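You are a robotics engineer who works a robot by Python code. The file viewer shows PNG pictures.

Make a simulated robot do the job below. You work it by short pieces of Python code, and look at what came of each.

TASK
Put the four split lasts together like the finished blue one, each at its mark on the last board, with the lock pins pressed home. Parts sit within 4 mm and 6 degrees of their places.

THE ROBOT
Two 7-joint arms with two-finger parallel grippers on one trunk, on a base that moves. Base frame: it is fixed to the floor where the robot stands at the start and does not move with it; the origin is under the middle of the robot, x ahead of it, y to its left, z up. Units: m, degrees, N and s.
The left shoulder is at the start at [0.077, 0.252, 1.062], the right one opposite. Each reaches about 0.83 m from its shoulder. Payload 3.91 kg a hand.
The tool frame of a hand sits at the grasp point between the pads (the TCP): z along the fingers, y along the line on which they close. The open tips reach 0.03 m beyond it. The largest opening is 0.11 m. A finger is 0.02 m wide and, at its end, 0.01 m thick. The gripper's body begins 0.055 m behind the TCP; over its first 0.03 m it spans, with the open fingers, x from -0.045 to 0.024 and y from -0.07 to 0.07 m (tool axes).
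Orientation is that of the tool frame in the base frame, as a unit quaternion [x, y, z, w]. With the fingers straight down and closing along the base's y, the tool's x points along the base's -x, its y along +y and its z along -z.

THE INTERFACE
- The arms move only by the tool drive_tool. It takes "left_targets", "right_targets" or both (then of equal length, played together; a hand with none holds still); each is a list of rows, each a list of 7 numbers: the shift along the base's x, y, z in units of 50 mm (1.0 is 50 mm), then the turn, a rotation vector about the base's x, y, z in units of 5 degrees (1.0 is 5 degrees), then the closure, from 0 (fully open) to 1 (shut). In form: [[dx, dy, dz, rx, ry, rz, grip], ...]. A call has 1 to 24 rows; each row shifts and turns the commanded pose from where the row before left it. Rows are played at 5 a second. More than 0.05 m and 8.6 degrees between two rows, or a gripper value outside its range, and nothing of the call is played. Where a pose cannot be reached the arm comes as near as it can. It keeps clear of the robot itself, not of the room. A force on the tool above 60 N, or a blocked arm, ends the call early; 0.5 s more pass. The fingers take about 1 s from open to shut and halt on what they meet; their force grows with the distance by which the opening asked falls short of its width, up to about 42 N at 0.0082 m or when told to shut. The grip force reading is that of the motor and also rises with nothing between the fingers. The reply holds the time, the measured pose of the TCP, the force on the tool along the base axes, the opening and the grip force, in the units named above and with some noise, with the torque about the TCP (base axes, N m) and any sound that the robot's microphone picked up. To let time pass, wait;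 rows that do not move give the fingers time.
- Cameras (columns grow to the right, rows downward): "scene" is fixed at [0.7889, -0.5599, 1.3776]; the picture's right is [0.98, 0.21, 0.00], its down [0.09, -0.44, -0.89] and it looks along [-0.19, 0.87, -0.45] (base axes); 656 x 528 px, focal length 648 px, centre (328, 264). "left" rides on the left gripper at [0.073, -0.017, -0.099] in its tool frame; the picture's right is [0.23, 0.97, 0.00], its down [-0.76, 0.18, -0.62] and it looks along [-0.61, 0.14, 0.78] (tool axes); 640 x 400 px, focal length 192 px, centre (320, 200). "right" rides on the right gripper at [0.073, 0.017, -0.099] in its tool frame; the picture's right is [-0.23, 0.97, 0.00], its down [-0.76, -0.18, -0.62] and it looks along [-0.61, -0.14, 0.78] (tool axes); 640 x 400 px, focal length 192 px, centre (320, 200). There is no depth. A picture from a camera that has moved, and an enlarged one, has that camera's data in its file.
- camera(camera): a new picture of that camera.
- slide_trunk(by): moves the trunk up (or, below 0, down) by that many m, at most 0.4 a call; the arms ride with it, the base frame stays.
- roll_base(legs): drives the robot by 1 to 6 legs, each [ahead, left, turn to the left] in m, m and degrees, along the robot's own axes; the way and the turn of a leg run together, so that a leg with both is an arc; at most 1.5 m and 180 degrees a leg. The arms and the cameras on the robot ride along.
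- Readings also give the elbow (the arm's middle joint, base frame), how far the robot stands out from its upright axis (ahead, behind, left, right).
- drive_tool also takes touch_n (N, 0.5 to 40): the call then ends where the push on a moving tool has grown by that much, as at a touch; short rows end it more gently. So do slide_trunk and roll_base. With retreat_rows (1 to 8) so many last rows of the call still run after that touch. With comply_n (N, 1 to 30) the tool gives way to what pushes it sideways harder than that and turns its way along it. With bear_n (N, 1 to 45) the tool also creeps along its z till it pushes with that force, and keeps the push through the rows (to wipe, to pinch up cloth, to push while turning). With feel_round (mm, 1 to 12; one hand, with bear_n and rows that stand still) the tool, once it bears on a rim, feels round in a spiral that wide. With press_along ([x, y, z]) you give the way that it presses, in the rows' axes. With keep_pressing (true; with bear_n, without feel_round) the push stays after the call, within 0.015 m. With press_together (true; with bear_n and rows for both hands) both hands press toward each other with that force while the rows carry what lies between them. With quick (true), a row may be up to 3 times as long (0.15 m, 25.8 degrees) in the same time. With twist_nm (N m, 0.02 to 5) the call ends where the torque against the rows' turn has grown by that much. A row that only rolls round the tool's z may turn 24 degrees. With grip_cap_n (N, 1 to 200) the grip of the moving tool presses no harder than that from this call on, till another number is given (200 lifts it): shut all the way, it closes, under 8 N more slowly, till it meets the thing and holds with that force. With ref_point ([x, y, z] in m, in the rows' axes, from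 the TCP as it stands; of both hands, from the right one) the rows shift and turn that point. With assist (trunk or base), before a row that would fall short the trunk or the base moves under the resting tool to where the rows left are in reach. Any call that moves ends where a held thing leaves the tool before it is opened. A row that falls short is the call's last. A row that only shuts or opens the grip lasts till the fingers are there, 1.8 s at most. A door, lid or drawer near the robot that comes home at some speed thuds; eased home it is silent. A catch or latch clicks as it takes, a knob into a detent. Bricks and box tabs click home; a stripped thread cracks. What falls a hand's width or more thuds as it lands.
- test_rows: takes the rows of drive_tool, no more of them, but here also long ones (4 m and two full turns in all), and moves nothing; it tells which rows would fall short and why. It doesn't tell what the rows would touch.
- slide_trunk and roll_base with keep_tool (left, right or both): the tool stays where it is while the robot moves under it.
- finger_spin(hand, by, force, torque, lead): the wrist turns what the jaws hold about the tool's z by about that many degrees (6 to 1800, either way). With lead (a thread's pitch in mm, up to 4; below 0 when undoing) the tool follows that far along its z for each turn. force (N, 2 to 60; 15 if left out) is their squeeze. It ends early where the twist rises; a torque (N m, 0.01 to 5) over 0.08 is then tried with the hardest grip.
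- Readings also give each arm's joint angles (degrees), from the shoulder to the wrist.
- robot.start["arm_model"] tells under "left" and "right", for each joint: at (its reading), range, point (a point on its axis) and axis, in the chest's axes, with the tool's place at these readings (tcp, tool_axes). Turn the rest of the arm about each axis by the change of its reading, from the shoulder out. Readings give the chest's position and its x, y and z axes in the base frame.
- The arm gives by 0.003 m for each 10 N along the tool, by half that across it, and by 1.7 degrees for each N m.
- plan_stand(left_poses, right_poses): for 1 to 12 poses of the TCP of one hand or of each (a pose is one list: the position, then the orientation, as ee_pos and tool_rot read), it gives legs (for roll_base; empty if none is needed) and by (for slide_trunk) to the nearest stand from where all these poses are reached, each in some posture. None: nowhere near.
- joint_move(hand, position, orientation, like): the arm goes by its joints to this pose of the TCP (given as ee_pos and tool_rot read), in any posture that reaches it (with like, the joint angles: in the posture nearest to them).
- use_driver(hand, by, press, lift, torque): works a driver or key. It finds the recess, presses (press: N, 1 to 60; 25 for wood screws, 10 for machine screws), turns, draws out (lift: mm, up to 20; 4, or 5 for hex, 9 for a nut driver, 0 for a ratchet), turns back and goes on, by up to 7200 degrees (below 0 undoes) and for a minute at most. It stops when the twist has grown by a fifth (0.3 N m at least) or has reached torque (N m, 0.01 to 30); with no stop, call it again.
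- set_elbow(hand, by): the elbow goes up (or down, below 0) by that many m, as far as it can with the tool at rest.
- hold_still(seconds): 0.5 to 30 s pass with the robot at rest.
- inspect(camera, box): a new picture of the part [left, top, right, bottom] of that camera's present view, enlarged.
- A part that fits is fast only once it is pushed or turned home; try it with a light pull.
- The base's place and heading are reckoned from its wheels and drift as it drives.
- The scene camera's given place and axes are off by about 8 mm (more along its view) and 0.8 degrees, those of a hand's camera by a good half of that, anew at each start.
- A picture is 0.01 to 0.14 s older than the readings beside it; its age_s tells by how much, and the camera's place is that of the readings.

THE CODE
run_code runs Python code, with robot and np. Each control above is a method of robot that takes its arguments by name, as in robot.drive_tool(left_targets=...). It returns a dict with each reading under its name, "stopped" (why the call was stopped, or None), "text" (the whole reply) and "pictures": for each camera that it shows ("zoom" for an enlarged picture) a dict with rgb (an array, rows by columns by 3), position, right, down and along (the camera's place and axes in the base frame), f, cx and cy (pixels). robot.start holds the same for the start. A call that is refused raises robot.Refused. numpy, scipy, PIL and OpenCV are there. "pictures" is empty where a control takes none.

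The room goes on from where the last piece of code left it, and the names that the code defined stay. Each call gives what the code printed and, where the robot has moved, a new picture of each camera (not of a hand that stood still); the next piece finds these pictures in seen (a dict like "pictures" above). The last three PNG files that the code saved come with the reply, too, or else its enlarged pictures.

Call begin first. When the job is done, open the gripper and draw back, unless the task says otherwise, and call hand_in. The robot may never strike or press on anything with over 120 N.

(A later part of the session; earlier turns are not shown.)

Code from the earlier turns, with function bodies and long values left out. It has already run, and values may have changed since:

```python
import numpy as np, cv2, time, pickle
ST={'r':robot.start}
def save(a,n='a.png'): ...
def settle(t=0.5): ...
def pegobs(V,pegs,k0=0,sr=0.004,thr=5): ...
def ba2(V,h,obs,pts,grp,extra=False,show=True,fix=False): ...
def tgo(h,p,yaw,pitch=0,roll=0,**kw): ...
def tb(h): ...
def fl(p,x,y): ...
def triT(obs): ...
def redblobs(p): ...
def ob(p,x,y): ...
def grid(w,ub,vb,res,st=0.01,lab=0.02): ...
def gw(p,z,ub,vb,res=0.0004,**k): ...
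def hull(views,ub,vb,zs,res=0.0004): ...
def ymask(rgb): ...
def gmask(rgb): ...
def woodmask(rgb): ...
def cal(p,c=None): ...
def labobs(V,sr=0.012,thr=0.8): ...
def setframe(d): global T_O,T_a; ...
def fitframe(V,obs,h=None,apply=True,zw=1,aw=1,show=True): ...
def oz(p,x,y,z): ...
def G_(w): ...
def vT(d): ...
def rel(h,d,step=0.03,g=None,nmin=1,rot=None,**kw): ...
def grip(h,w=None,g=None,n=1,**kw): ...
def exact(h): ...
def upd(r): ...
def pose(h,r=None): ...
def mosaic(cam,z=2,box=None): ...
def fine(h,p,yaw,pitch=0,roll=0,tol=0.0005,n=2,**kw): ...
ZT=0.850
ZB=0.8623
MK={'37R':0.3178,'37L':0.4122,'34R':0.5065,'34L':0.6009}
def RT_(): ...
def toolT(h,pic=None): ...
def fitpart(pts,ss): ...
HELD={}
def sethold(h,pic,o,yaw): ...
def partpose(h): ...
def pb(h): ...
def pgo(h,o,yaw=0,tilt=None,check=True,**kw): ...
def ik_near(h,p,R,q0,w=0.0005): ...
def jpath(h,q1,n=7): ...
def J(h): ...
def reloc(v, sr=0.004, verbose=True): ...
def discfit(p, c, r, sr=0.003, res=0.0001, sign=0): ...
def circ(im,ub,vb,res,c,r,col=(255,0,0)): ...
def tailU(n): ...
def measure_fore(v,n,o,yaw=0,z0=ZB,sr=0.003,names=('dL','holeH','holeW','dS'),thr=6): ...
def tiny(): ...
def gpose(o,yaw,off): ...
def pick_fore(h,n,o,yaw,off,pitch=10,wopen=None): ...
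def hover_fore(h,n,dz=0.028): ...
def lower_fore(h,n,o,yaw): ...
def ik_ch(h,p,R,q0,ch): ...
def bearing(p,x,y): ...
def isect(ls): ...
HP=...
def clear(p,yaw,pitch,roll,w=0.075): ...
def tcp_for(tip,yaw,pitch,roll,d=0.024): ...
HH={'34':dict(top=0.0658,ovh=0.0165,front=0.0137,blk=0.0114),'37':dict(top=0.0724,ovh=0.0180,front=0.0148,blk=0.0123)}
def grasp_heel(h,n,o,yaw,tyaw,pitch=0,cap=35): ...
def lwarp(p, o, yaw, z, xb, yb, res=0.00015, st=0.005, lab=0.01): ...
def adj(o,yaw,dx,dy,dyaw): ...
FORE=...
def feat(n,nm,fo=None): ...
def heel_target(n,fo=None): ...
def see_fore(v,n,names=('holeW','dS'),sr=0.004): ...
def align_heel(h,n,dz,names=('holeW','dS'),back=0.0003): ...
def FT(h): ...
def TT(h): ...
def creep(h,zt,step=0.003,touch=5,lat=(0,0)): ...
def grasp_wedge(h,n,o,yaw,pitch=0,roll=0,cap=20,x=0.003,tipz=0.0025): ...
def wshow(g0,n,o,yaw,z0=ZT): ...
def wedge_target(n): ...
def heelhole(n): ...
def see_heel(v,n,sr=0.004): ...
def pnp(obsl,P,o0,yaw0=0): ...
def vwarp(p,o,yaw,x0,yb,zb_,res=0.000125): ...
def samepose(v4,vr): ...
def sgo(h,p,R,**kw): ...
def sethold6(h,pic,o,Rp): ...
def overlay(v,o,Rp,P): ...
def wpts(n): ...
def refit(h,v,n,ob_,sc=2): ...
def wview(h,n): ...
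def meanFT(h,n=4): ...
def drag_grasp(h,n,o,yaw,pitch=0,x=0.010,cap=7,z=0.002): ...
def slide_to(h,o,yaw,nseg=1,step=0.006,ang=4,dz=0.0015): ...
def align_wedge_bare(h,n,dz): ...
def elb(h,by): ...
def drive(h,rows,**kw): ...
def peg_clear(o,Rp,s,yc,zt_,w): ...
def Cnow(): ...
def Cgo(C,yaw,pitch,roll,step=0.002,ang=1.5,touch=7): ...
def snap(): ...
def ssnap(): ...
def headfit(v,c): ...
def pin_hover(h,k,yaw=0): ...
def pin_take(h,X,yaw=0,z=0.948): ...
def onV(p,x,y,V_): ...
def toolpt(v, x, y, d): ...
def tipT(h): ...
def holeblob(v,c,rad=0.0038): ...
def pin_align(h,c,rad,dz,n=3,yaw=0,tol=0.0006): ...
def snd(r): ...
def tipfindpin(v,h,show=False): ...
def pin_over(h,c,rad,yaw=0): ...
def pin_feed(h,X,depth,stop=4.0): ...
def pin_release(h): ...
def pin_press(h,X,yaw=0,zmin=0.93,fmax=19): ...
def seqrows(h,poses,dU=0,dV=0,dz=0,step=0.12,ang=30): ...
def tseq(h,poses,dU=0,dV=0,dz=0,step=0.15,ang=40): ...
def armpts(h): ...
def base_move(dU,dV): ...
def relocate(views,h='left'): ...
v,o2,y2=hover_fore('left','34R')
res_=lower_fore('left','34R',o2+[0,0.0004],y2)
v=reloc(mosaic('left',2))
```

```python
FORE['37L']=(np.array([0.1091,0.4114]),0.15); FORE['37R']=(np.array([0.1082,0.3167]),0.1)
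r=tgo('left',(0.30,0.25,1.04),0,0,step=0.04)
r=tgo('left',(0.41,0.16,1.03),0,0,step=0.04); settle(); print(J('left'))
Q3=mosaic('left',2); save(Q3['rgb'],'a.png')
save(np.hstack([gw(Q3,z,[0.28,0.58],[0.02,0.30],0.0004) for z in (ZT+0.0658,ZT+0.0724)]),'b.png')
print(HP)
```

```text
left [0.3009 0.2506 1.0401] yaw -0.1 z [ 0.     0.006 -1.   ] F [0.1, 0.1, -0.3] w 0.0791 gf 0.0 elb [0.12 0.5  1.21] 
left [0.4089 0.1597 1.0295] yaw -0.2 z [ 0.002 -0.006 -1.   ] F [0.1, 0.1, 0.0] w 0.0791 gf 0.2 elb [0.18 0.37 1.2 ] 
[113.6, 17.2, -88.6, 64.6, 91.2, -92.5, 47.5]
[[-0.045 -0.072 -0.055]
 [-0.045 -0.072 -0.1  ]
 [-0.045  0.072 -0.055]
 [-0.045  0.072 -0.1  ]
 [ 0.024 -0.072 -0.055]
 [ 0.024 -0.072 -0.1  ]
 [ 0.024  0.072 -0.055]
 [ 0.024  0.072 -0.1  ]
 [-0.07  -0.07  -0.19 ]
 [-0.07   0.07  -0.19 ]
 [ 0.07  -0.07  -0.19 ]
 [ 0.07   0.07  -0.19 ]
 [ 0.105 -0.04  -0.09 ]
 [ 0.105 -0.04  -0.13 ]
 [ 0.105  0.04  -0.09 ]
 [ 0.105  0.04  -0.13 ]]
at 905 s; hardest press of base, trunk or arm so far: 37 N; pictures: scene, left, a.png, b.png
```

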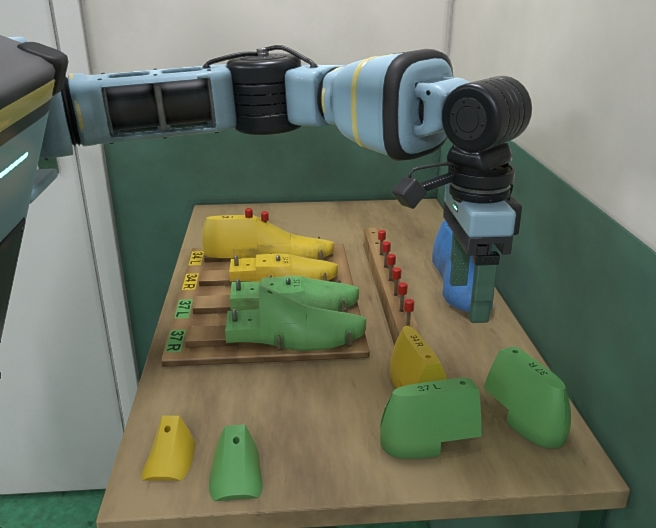

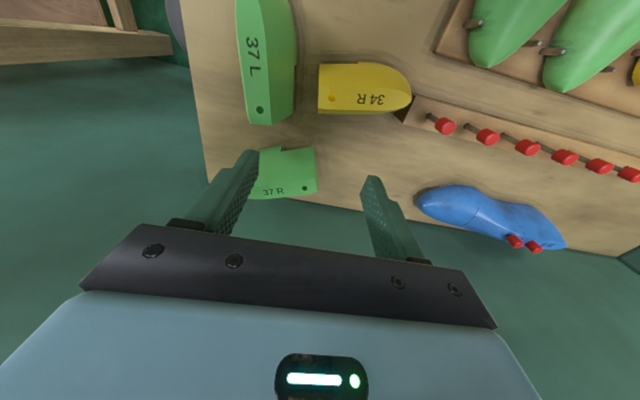

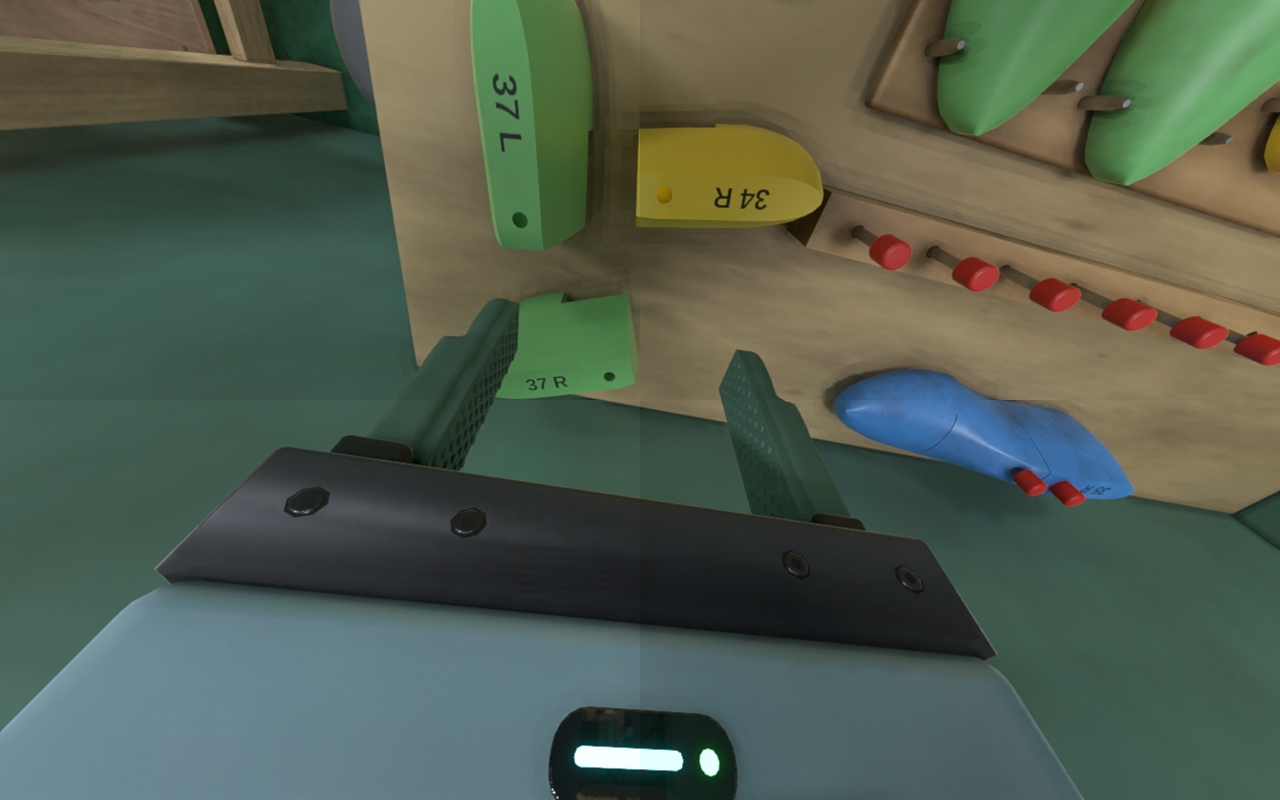

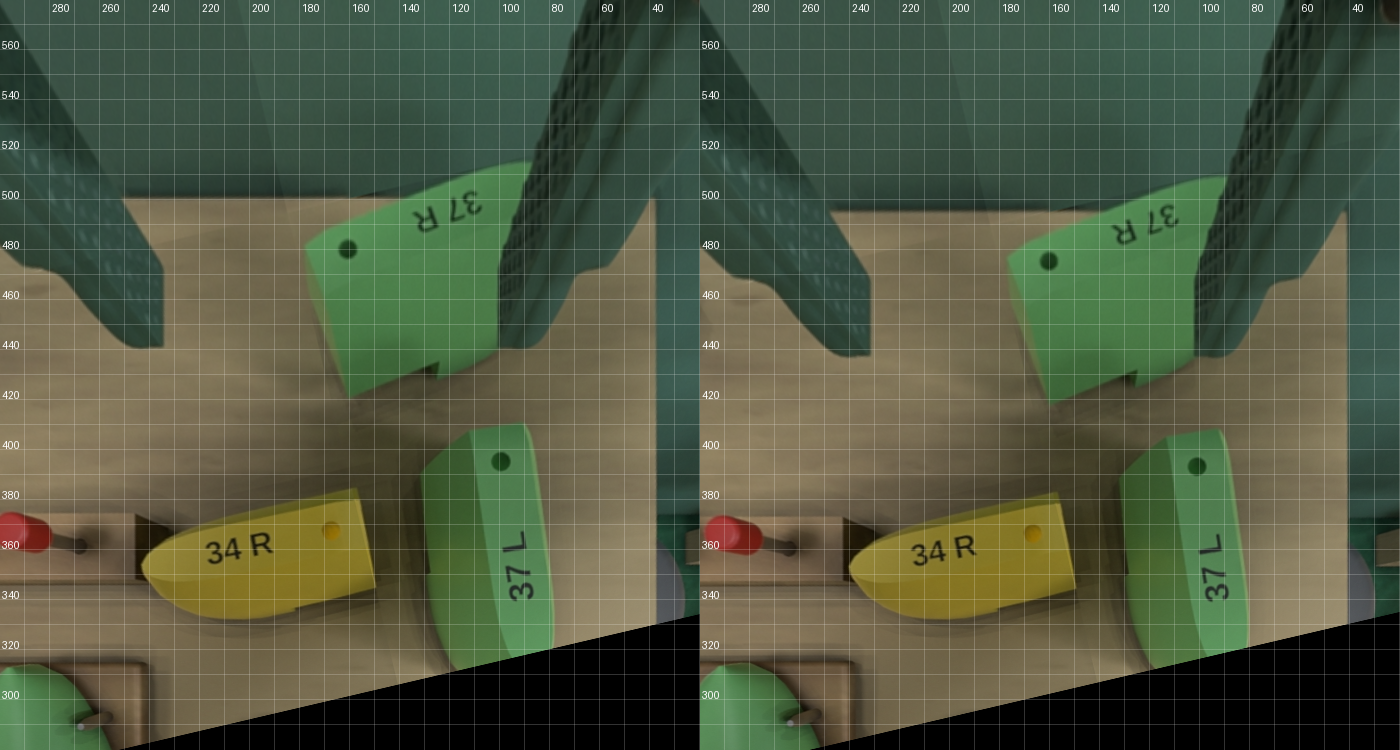

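```python
print(tseq('left',[((0.362,0.196,1.0),101,0,0),((0.362,0.196,0.90),101,0,0),((0.362,0.196,1.04),101,0,0),((0.28,0.3,1.05),0,0,0),((0.22,0.4,1.05),-90,0,0),((0.104,0.5065,1.03),-179.9,0,0),((0.104,0.5065,0.923),-179.9,0,0)]))
grip('left',0.076)
r=tgo('left',(0.362,0.205,1.02),50,0,step=0.04)
r=tgo('left',(0.362,0.215,0.985),101,0,step=0.03); settle(); print(J('left'))
Q4=mosaic('left',2); save(Q4['rgb'],'a.png')
oh=np.array([0.3675,0.1675]); yh=-79.1
print(discfit(Q4,np.r_[oh,ZT+0.0658],0.0038,sr=0.005))
save(np.hstack([lwarp(Q4,oh,yh,z,[-0.095,0.025],[-0.04,0.04],0.0002) for z in (ZT+0.0658,ZT+0.0165)]),'b.png')
```

```text
([3, 4, 5, 8, 11, 14, 15], 'every row is in reach')
left [0.3629 0.2034 1.0207] yaw 50.2 z [ 0. -0. -1.] F [0.0, 0.3, -1.0] w 0.0761 gf 0.1 elb [0.16 0.44 1.2 ] 
left [0.3614 0.2155 0.9854] yaw 101.0 z [-0.006 -0.003 -1.   ] F [0.1, 0.0, 0.1] w 0.0761 gf 0.1 elb [0.15 0.44 1.18] 
[110.7, 30.9, -91.7, 83.7, 90.2, -88.0, 153.9]
(array([0.3687, 0.1668, 0.9158]), np.float64(5.9723077188385725), np.float64(0.0038), array([660.1173, 192.2119]))
at 909 s; hardest press of base, trunk or arm so far: 37 N; pictures: scene, left, a.png, b.png
```

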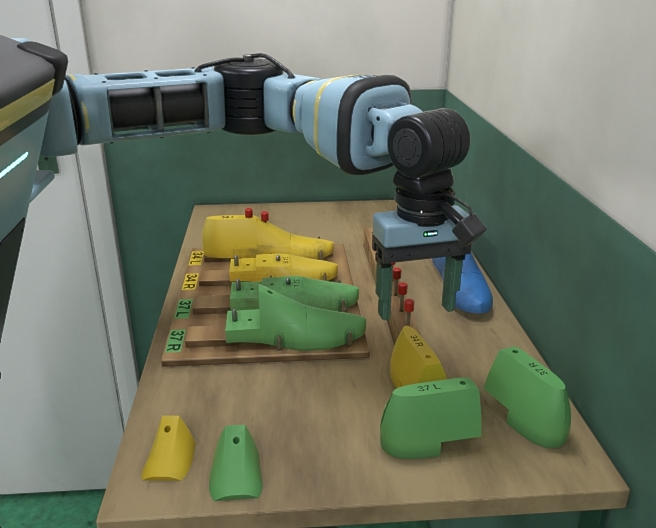

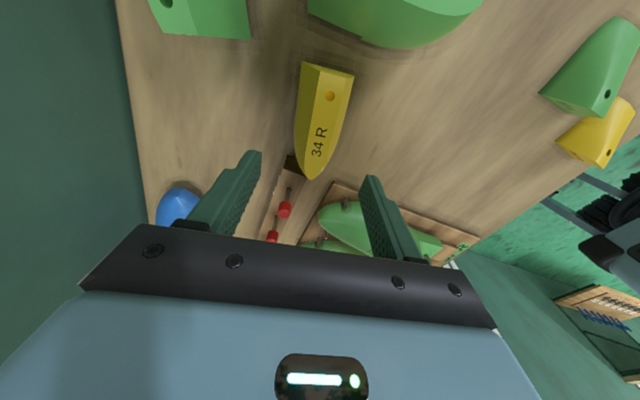

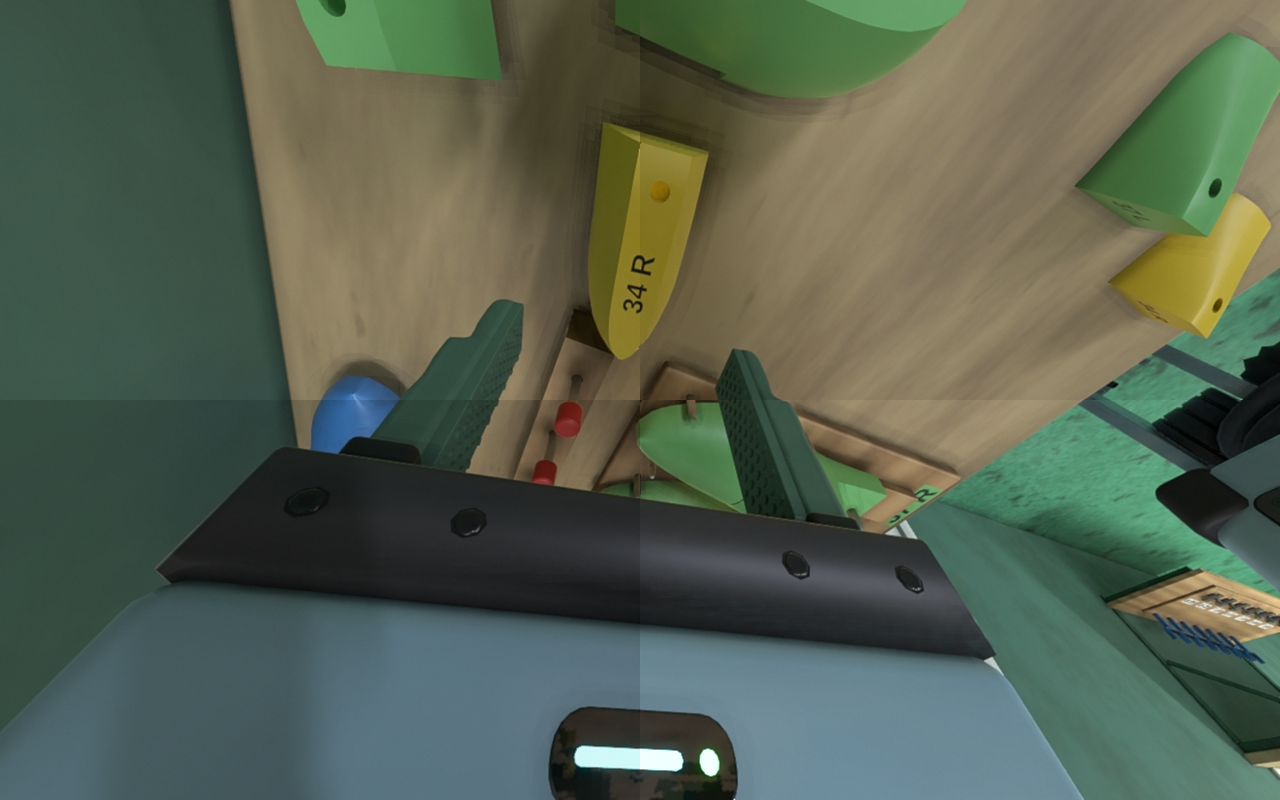

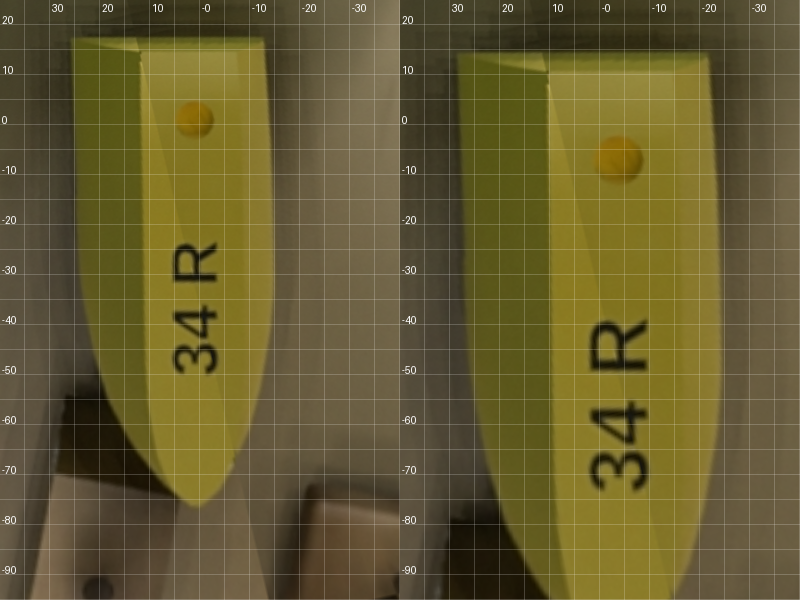

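```python
oh,yh=adj(oh,yh,0.0009,0.0014,0.15)
g0=grasp_heel('left','34R',oh,yh,yh+180)
if g0 is not None:
    X,s,rr,uv=discfit(g0,np.r_[oh,ZT+0.0658],0.0038,sr=0.004); print(X,s,rr,X[:2]-oh)
    save(g0['rgb'],'a.png')
    save(np.hstack([lwarp(g0,oh,yh,z,[-0.035,0.025],[-0.035,0.035],0.000125) for z in (ZT+0.0658,ZT+0.0165)]),'b.png')
```

```text
left [0.365  0.1955 0.95  ] yaw 100.9 z [ 0.004  0.004 -1.   ] F [-0.7, -1.1, -0.3] w 0.0761 gf 0.0 elb [0.16 0.42 1.17] 
left [0.363  0.1948 0.8989] yaw 101.0 z [ 0.002  0.001 -1.   ] F [-0.6, 1.4, -0.9] w 0.0761 gf 0.1 elb [0.16 0.42 1.14] 
left [0.3627 0.1944 0.8984] yaw 101.0 z [ 0.002  0.001 -1.   ] F [0.4, 0.7, 0.5] w 0.0499 gf 32.8 elb [0.16 0.42 1.14] 
[0.3667 0.1667 0.9158] 7.501031677852812 0.0038 [-0.0023 -0.0002]
at 916 s; hardest press of base, trunk or arm so far: 37 N; pictures: scene, left, a.png, b.png
```

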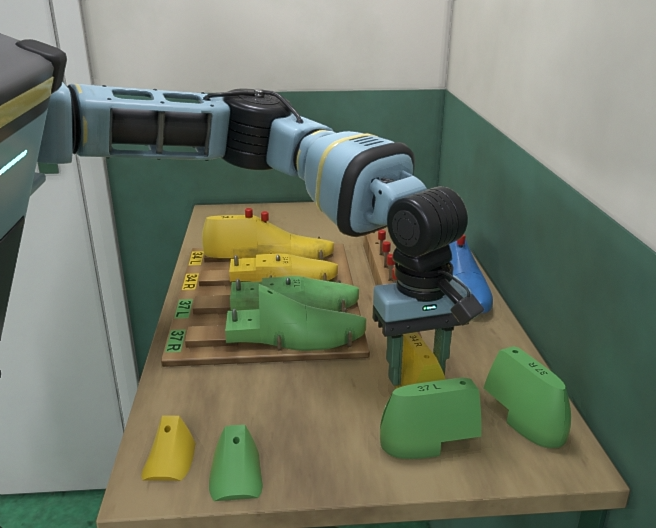

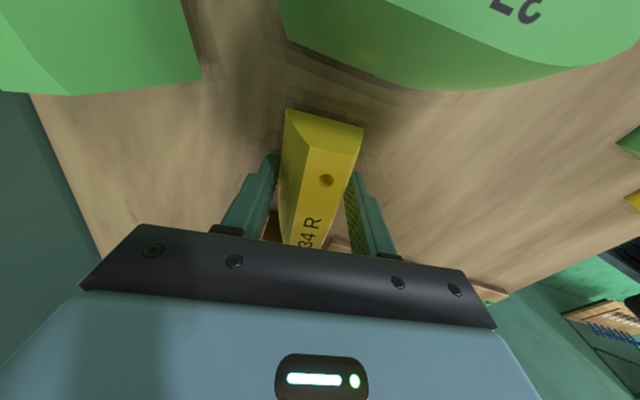

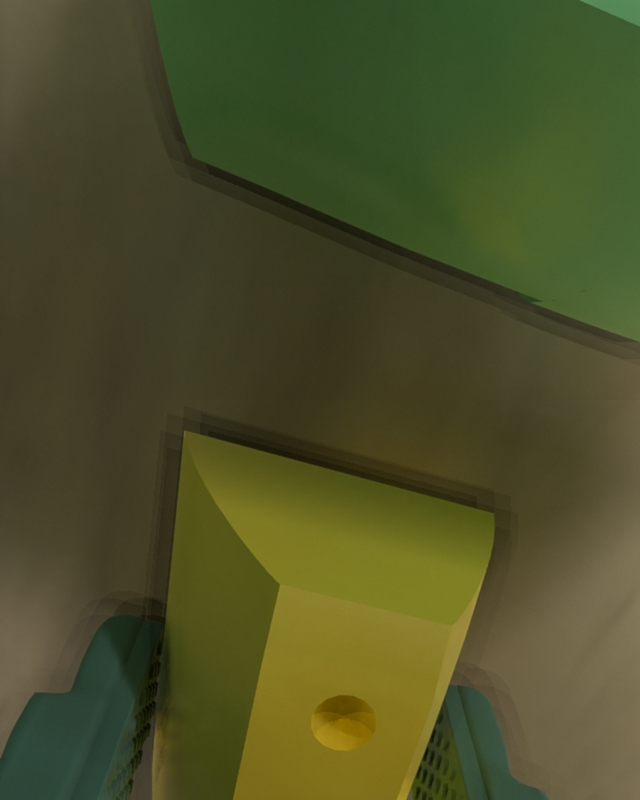

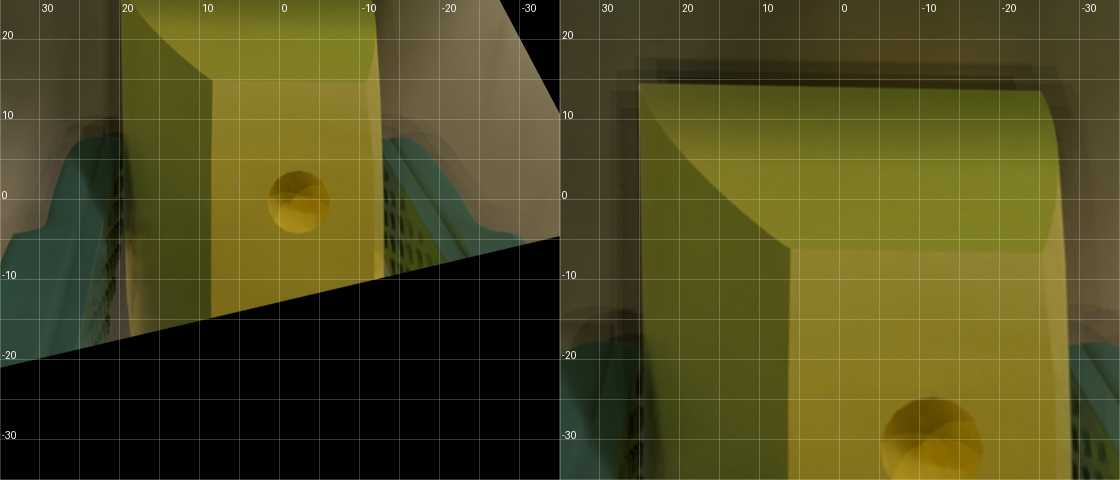

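```python
o2,y2=adj(oh,yh,0.0002,-0.0024,-1.0); sethold('left',g0,[o2[0],o2[1],ZT],y2); HELD['leftpic']=g0
def heelcheck(h,n):
    g=mosaic(h,4,box=[240,0,400,200]); o,Rp=partpose(h); y=Rp.as_euler('ZYX',degrees=True)[0]; H_=HH[n[:2]]
    X,s,rr,uv=discfit(g,o+Rp.apply([0,0,H_['top']]),0.0038,sr=0.004); print('hole px',uv.round(1),'off',(Rp.inv().apply(X-o)*1000).round(1),round(s,1)); return g
heelcheck('left','34R')
r=rel('left',[0,-0.002,0.012],step=0.003,touch_n=6); r=rel('left',[0,-0.003,0.035],step=0.008,touch_n=6); settle(); pb('left'); g1=heelcheck('left','34R')
r=rel('left',[0,0,0.095],step=0.025)
r=tgo('left',(0.29,0.30,1.05),0,0,step=0.03,ang=6)
r=tgo('left',(0.23,0.40,1.05),-90,0,step=0.03,ang=6)
r=tgo('left',(0.14,0.5065,1.05),-179,0,step=0.03,ang=6); print(J('left'))
r=pgo('left',heel_target('34R')+[-0.001,0,0.10],FORE['34R'][1],step=0.02)
r=pgo('left',heel_target('34R')+[-0.001,0,0.028],FORE['34R'][1],step=0.008,touch_n=5); settle()
g2=heelcheck('left','34R'); save(np.hstack([g0['rgb'],g2['rgb']]),'b.png'); print(J('left'))
```

```text
tcp in part [-0.0293  0.0004  0.0487]
hole px [343.3 723.5] off [-0.5  0.1 65.8] 7.4
part [0.3685 0.1606 0.8974] ypr [-79.86  -0.06   0.06] F [0.0, 0.2, -2.6] w 0.0499
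hole px [344.  723.5] off [-0.4  0.  65.8] 8.5
left [0.2905 0.3    1.049 ] yaw -0.2 z [ 0.006  0.005 -1.   ] F [0.7, -0.6, -1.2] w 0.0499 gf 32.5 elb [0.09 0.54 1.21] 
left [0.229  0.4021 1.0501] yaw -89.9 z [-0.002  0.001 -1.   ] F [0.7, -0.8, -1.4] w 0.0499 gf 32.8 elb [-0.   0.6  1.2] 
left [0.1406 0.5061 1.0504] yaw -179.1 z [-0.003  0.    -1.   ] F [0.4, -0.4, -1.9] w 0.0499 gf 32.1 elb [-0.14  0.63  1.2 ] 
[108.3, 93.5, -78.0, 123.2, 95.3, -97.7, -148.8]
part [0.1311 0.506  0.9741] ypr [ 0.13 -0.33 -0.26] F [-0.8, -0.4, -2.6] w 0.0499
part [0.1334 0.5057 0.9025] ypr [-0.28 -0.05  0.12] F [0.0, -0.6, -2.1] w 0.0499
hole px [343.7 724.2] off [-0.5  0.  65.8] 15.4
[104.3, 100.0, -93.3, 129.7, 84.1, -81.4, -149.1]
at 936 s; hardest press of base, trunk or arm so far: 37 N; pictures: scene, left, b.png
```

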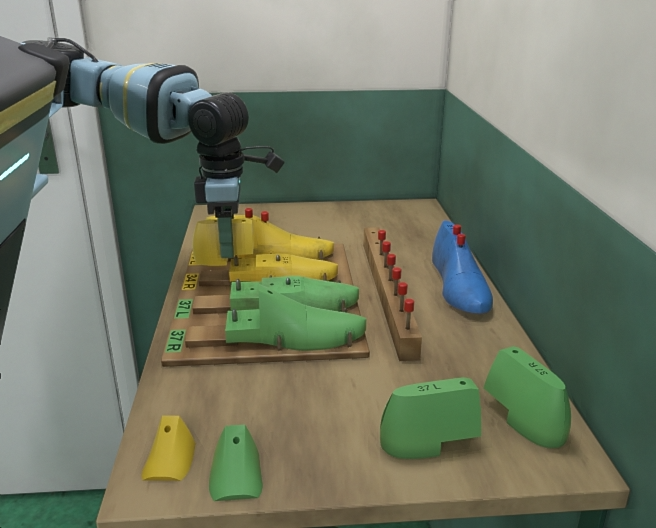

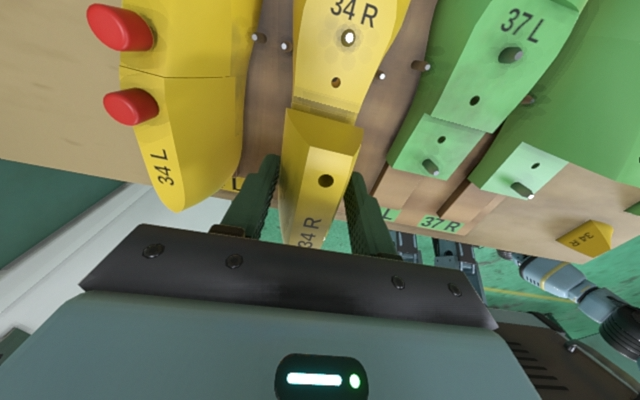

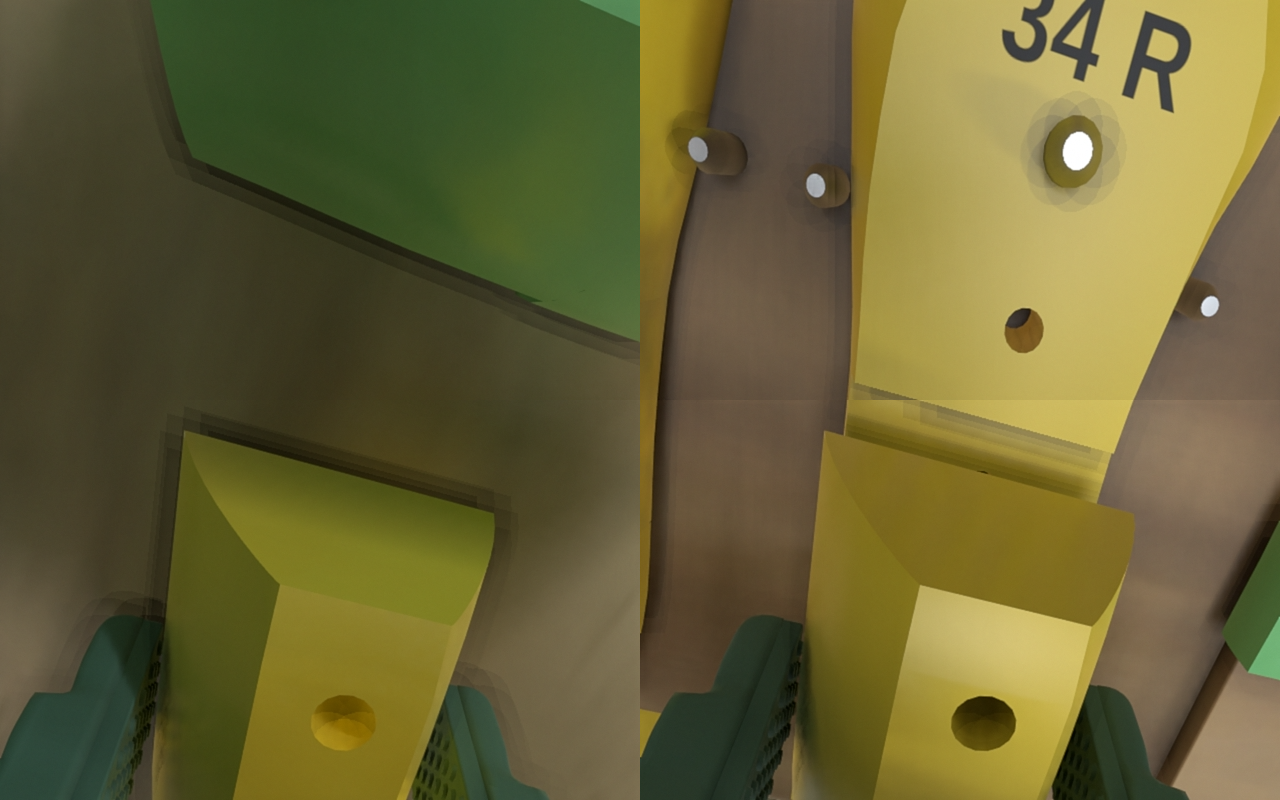

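```python
align_heel('left','34R',0.022,back=0.0010); pb('left')
```

```text
holeW [ 3.  -0.5  0. ] 15.6
   dS [ 3.1 -0.4  0. ] 21.3
err [ 2.2 -0.  -6.9] [-0.28 -0.06  0.12]
   holeW [2.4 0.  0. ] 14.7
   dS [2.4 0.2 0. ] 21.3
err [0.6 0.5 1. ] [-0.26 -0.1   0.13]
   holeW [2.2 0.1 0. ] 15.5
   dS [2.2 0.2 0. ] 21.0
err [-0.5  0.5 -0.5] [-0.24 -0.03  0.14]
part [0.1343 0.5059 0.8962] ypr [-0.24 -0.03  0.14] F [0.2, 0.1, -1.8] w 0.0499
at 939 s; hardest press of base, trunk or arm so far: 37 N; pictures: scene, left, a.png
```

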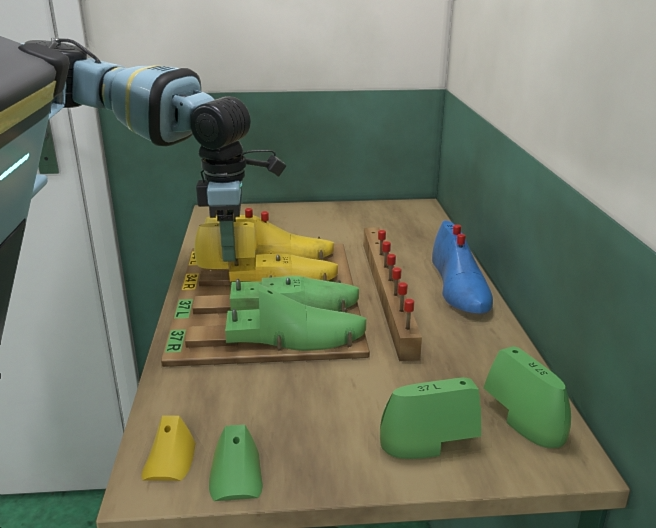

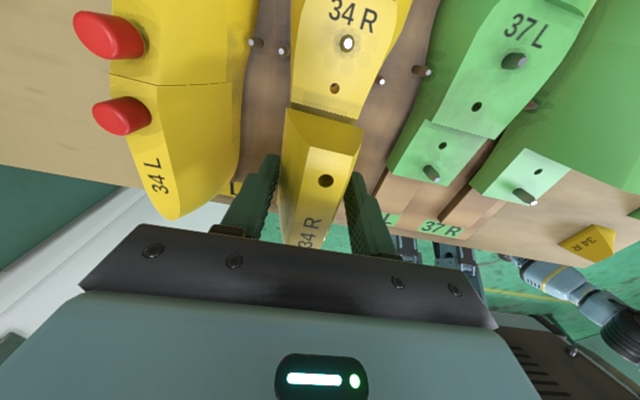

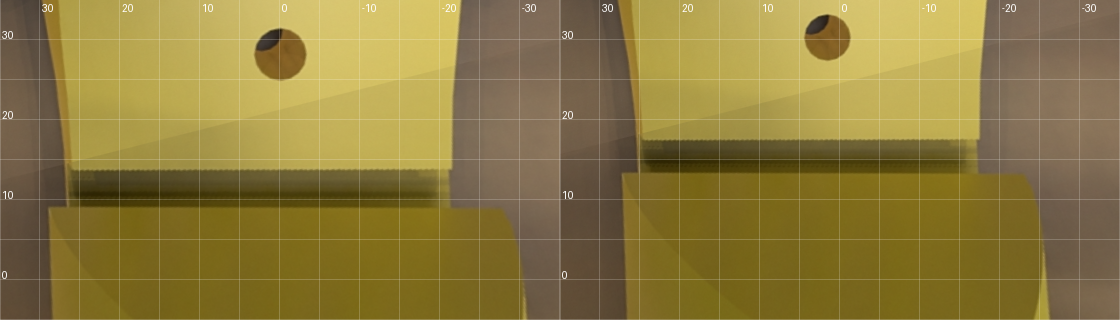

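```python
zt=heel_target('34R')[2]
ok=creep('left',zt,step=0.003,touch=5,lat=(-0.0007,0.0002)); print(ok)
g=mosaic('left',4,box=[240,0,400,200]); save(g['rgb'],'a.png')
sc=robot.inspect(camera='scene',box=[175,205,285,295])['pictures']['zoom']; save(sc['rgb'],'b.png')
```

```text
[134.2 505.8 893.3] F [-0.1  0.3 -2.7] T [0.01 0.03 0.02]
   [134.3 506.3 889.9] F [-0.5  0.  -1.2] T [-0.01 -0.03 -0.02]
   [134.7 506.4 887.4] F [-0.7 -0.2 -2.1] T [-0.    0.02 -0.03]
   [134.6 506.4 883.9] F [ 0.3 -0.1 -1.1] T [ 0.01 -0.    0.01]
   [135.3 506.3 881.6] F [ 0.   0.8 -1.3] T [ 0.06 -0.03  0.05]
   [135.  506.5 877.8] F [-0.1  0.2 -1.3] T [ 0.02 -0.01 -0.01]
   [135.1 506.4 874.9] F [-0.6 -0.6 -1. ] T [ 0.   -0.03  0.02]
   [134.8 506.4 874.3] F [-0.4 -0.6 -2. ] T [ 0.01 -0.04 -0.01]
   [134.5 506.2 873.7] F [ 0.1  0.2 -1.5] T [-0.03 -0.03 -0.02]
True
at 947 s; hardest press of base, trunk or arm so far: 37 N; pictures: scene, left, a.png, b.png
```

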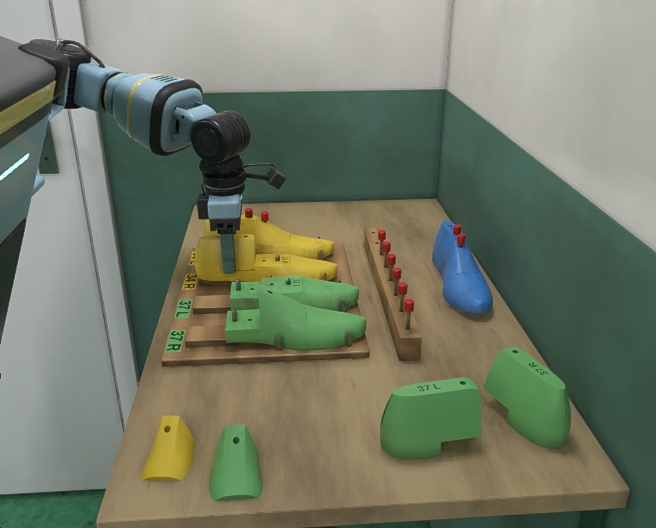

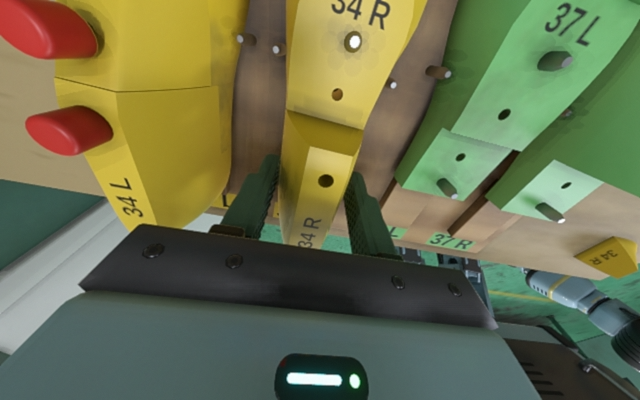

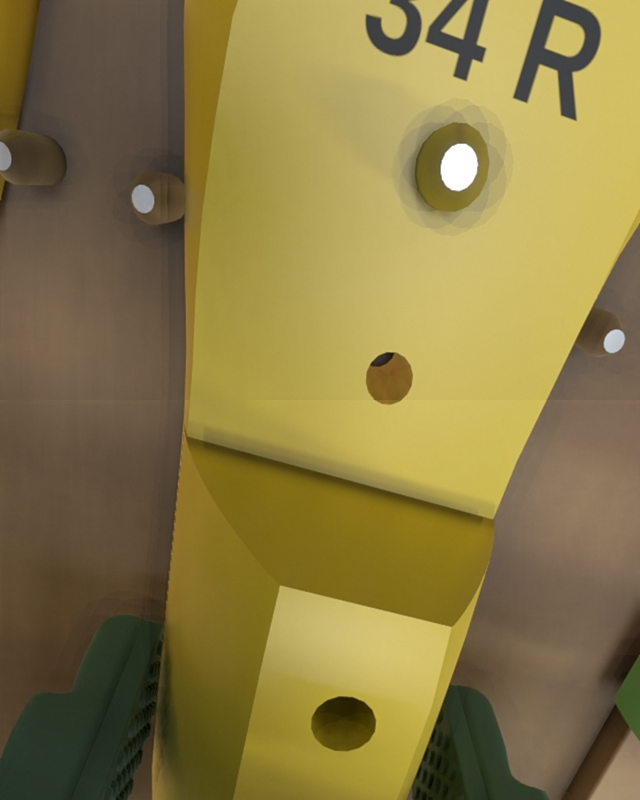

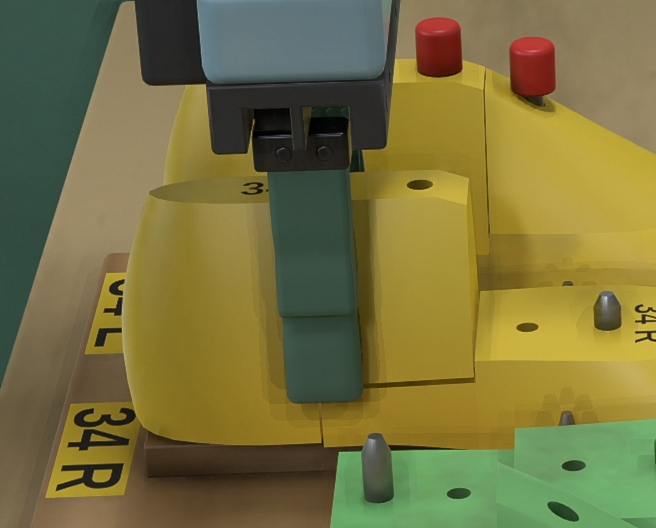

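```python
def setdown(h,f=1.0,n=6):
    for i in range(n):
        r=rel(h,[0,0,-0.0008],step=0.0008); settle(); print('  ',(partpose(h)[0]*1000).round(1),FT(h),TT(h))
        if FT(h)[2]>f: break
def let_go(h,dw=0.012,up=0.085):
    w=ST['r'][h+'_gripper_width']; grip(h,w+0.003,n=2); grip(h,w+dw,n=2); settle(); print('  open',FT(h))
    r=rel(h,[0,0,0.03],step=0.006,touch_n=4)
    if not r['stopped']: r=rel(h,[0,0,up-0.03],step=0.02,touch_n=6)
    return r
setdown('left'); let_go('left'); settle()
v=reloc(mosaic('left',2)); save(v['rgb'],'a.png')
print(measure_fore(v,'34R',FORE['34R'][0],0,ZB,names=('holeW','dS'))); see_heel(v,'34R')
sc=robot.inspect(camera='scene',box=[175,205,285,295])['pictures']['zoom']; save(sc['rgb'],'b.png')
```

```text
[134.1 506.6 873.3] [ 0.2  0.5 -0.7] [ 0.02 -0.02 -0.01]
   [134.4 506.2 873.4] [ 0.2 -1.1  1.6] [0.1  0.01 0.02]
  open [-0.1  0.1 -0.6]
reloc n 6 [-2.1 -1.7  1.1] [ 0.28  0.02 -0.17] rms 0.18
   holeW [0.16   0.5067 0.8965] 12.9
   dS [0.1834 0.5064 0.9065] 17.5
scale 1.0084432150609588 origin [0.1015 0.5074] yaw -0.6803524185163722
(array([0.1015, 0.5074]), np.float64(-0.6803524185163722))
   heel hole [-1.1  0.3  0. ] 14.0 0.0035719999999999997
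at 956 s; hardest press of base, trunk or arm so far: 37 N; pictures: scene, left, a.png, b.png
```

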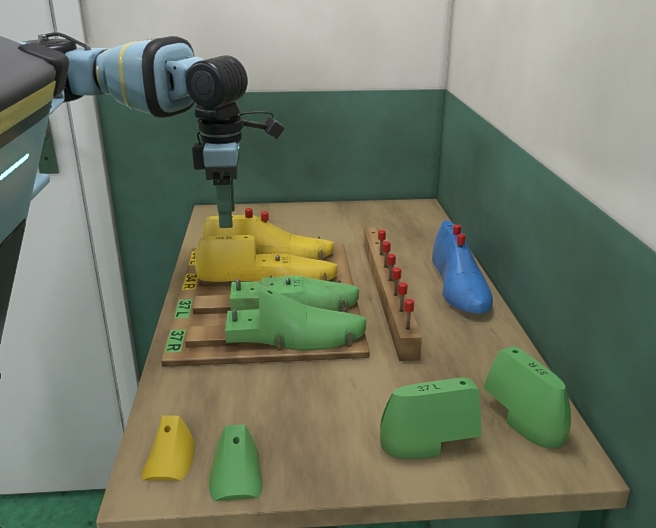

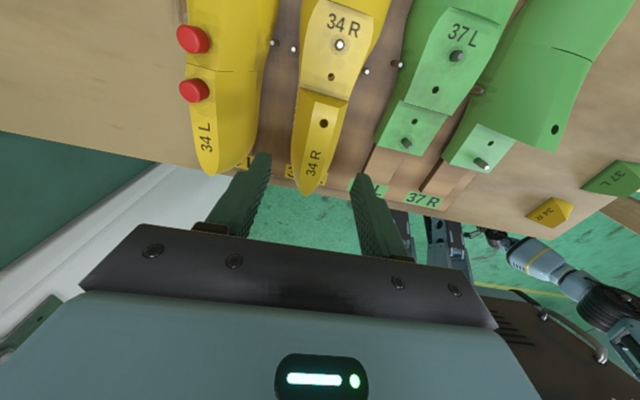

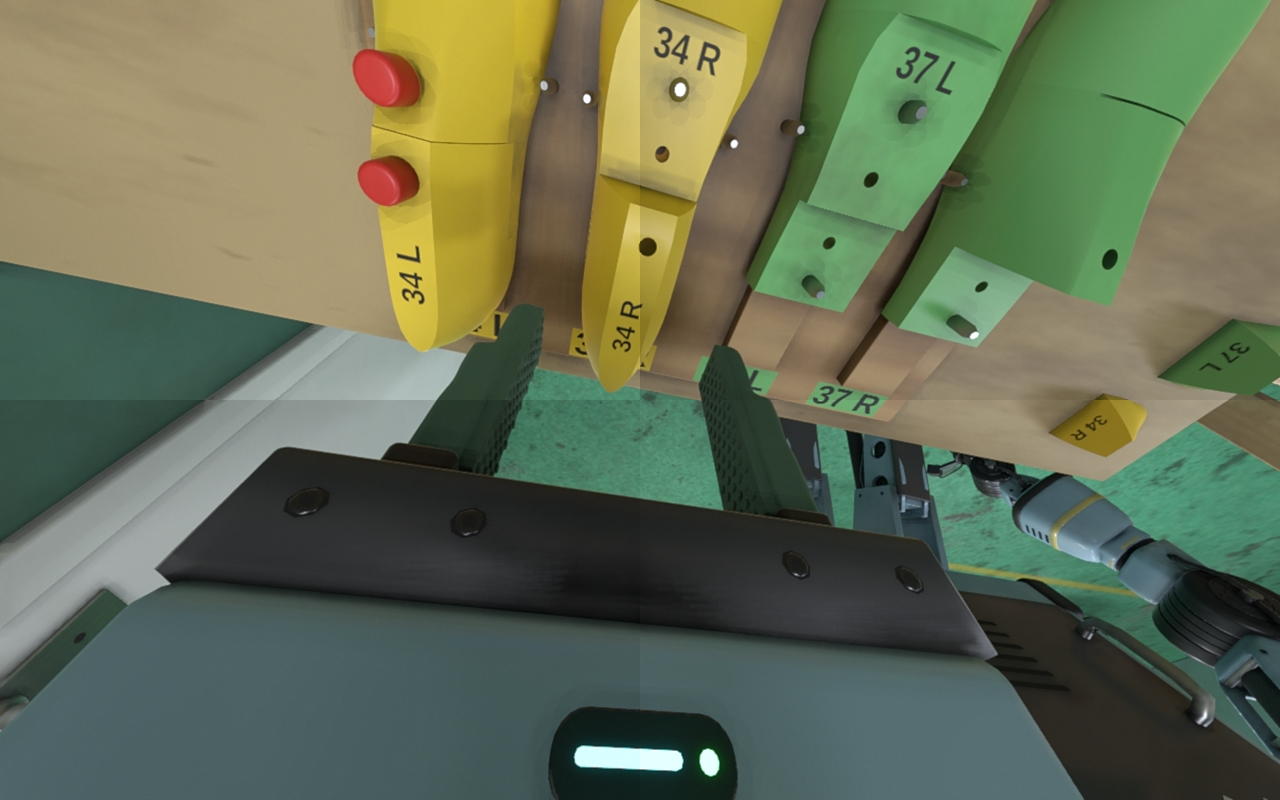

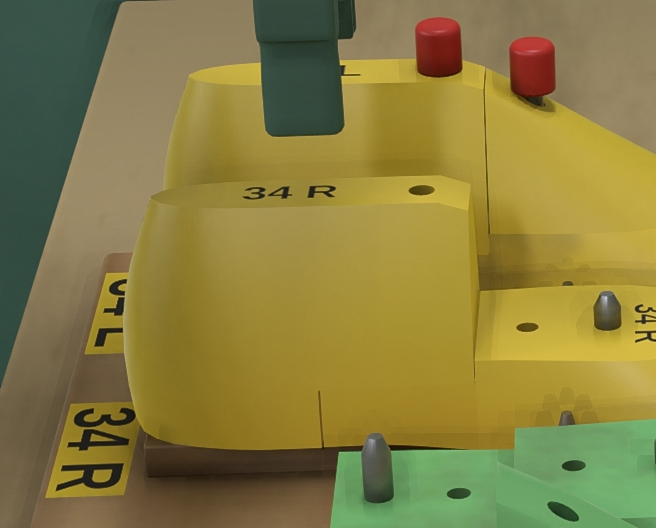

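```python
oh=np.array([0.393,0.101]); yh=9.5
print(tseq('left',[((0.16,0.5,1.04),-175,0,0),((0.30,0.25,1.04),-172,0,0),((0.345,0.093,0.99),-170.5,0,0),((0.3615,0.096,0.90),-170.5,0,0),((0.3615,0.096,1.04),-170.5,0,0),((0.25,0.38,1.05),-175,0,0),((0.11,0.4114,1.05),-179.9,0,0),((0.11,0.4114,0.926),-179.9,0,0)]))
r=tgo('left',(0.16,0.5,1.04),-175,0,step=0.03); grip('left',0.08)
r=tgo('left',(0.30,0.25,1.04),-172,0,step=0.04)
r=tgo('left',(0.345,0.093,0.995),-170.5,0,step=0.03); settle(); print(J('left'))
Q4=mosaic('left',2); save(Q4['rgb'],'a.png')
print(discfit(Q4,np.r_[oh,ZT+0.0724],0.0038,sr=0.005))
save(np.hstack([lwarp(Q4,oh,yh,z,[-0.095,0.025],[-0.04,0.04],0.0002) for z in (ZT+0.0724,ZT+0.018)]),'b.png')
```

```text
([1, 3, 5, 6, 7, 10, 11, 12], 'every row is in reach')
left [0.1611 0.4993 1.0391] yaw -175.1 z [-0.005  0.003 -1.   ] F [0.5, 0.3, -0.1] w 0.0618 gf 0.0 elb [-0.11  0.63  1.2 ] 
left [0.2999 0.2501 1.0385] yaw -171.7 z [-0.003 -0.004 -1.   ] F [-0.8, 0.0, 0.3] w 0.0798 gf 0.1 elb [0.12 0.5  1.19] 
left [0.3447 0.0931 0.9958] yaw -170.6 z [ 0.003  0.006 -1.   ] F [-0.5, 0.7, 0.0] w 0.0798 gf 0.1 elb [0.19 0.35 1.18] 
[109.2, 14.9, -86.9, 78.8, 87.0, -92.1, -106.7]
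(array([0.3942, 0.1023, 0.9224]), np.float64(11.423210184000792), np.float64(0.0038), array([656.2394, 186.4089]))
at 962 s; hardest press of base, trunk or arm so far: 37 N; pictures: scene, left, a.png, b.png
```

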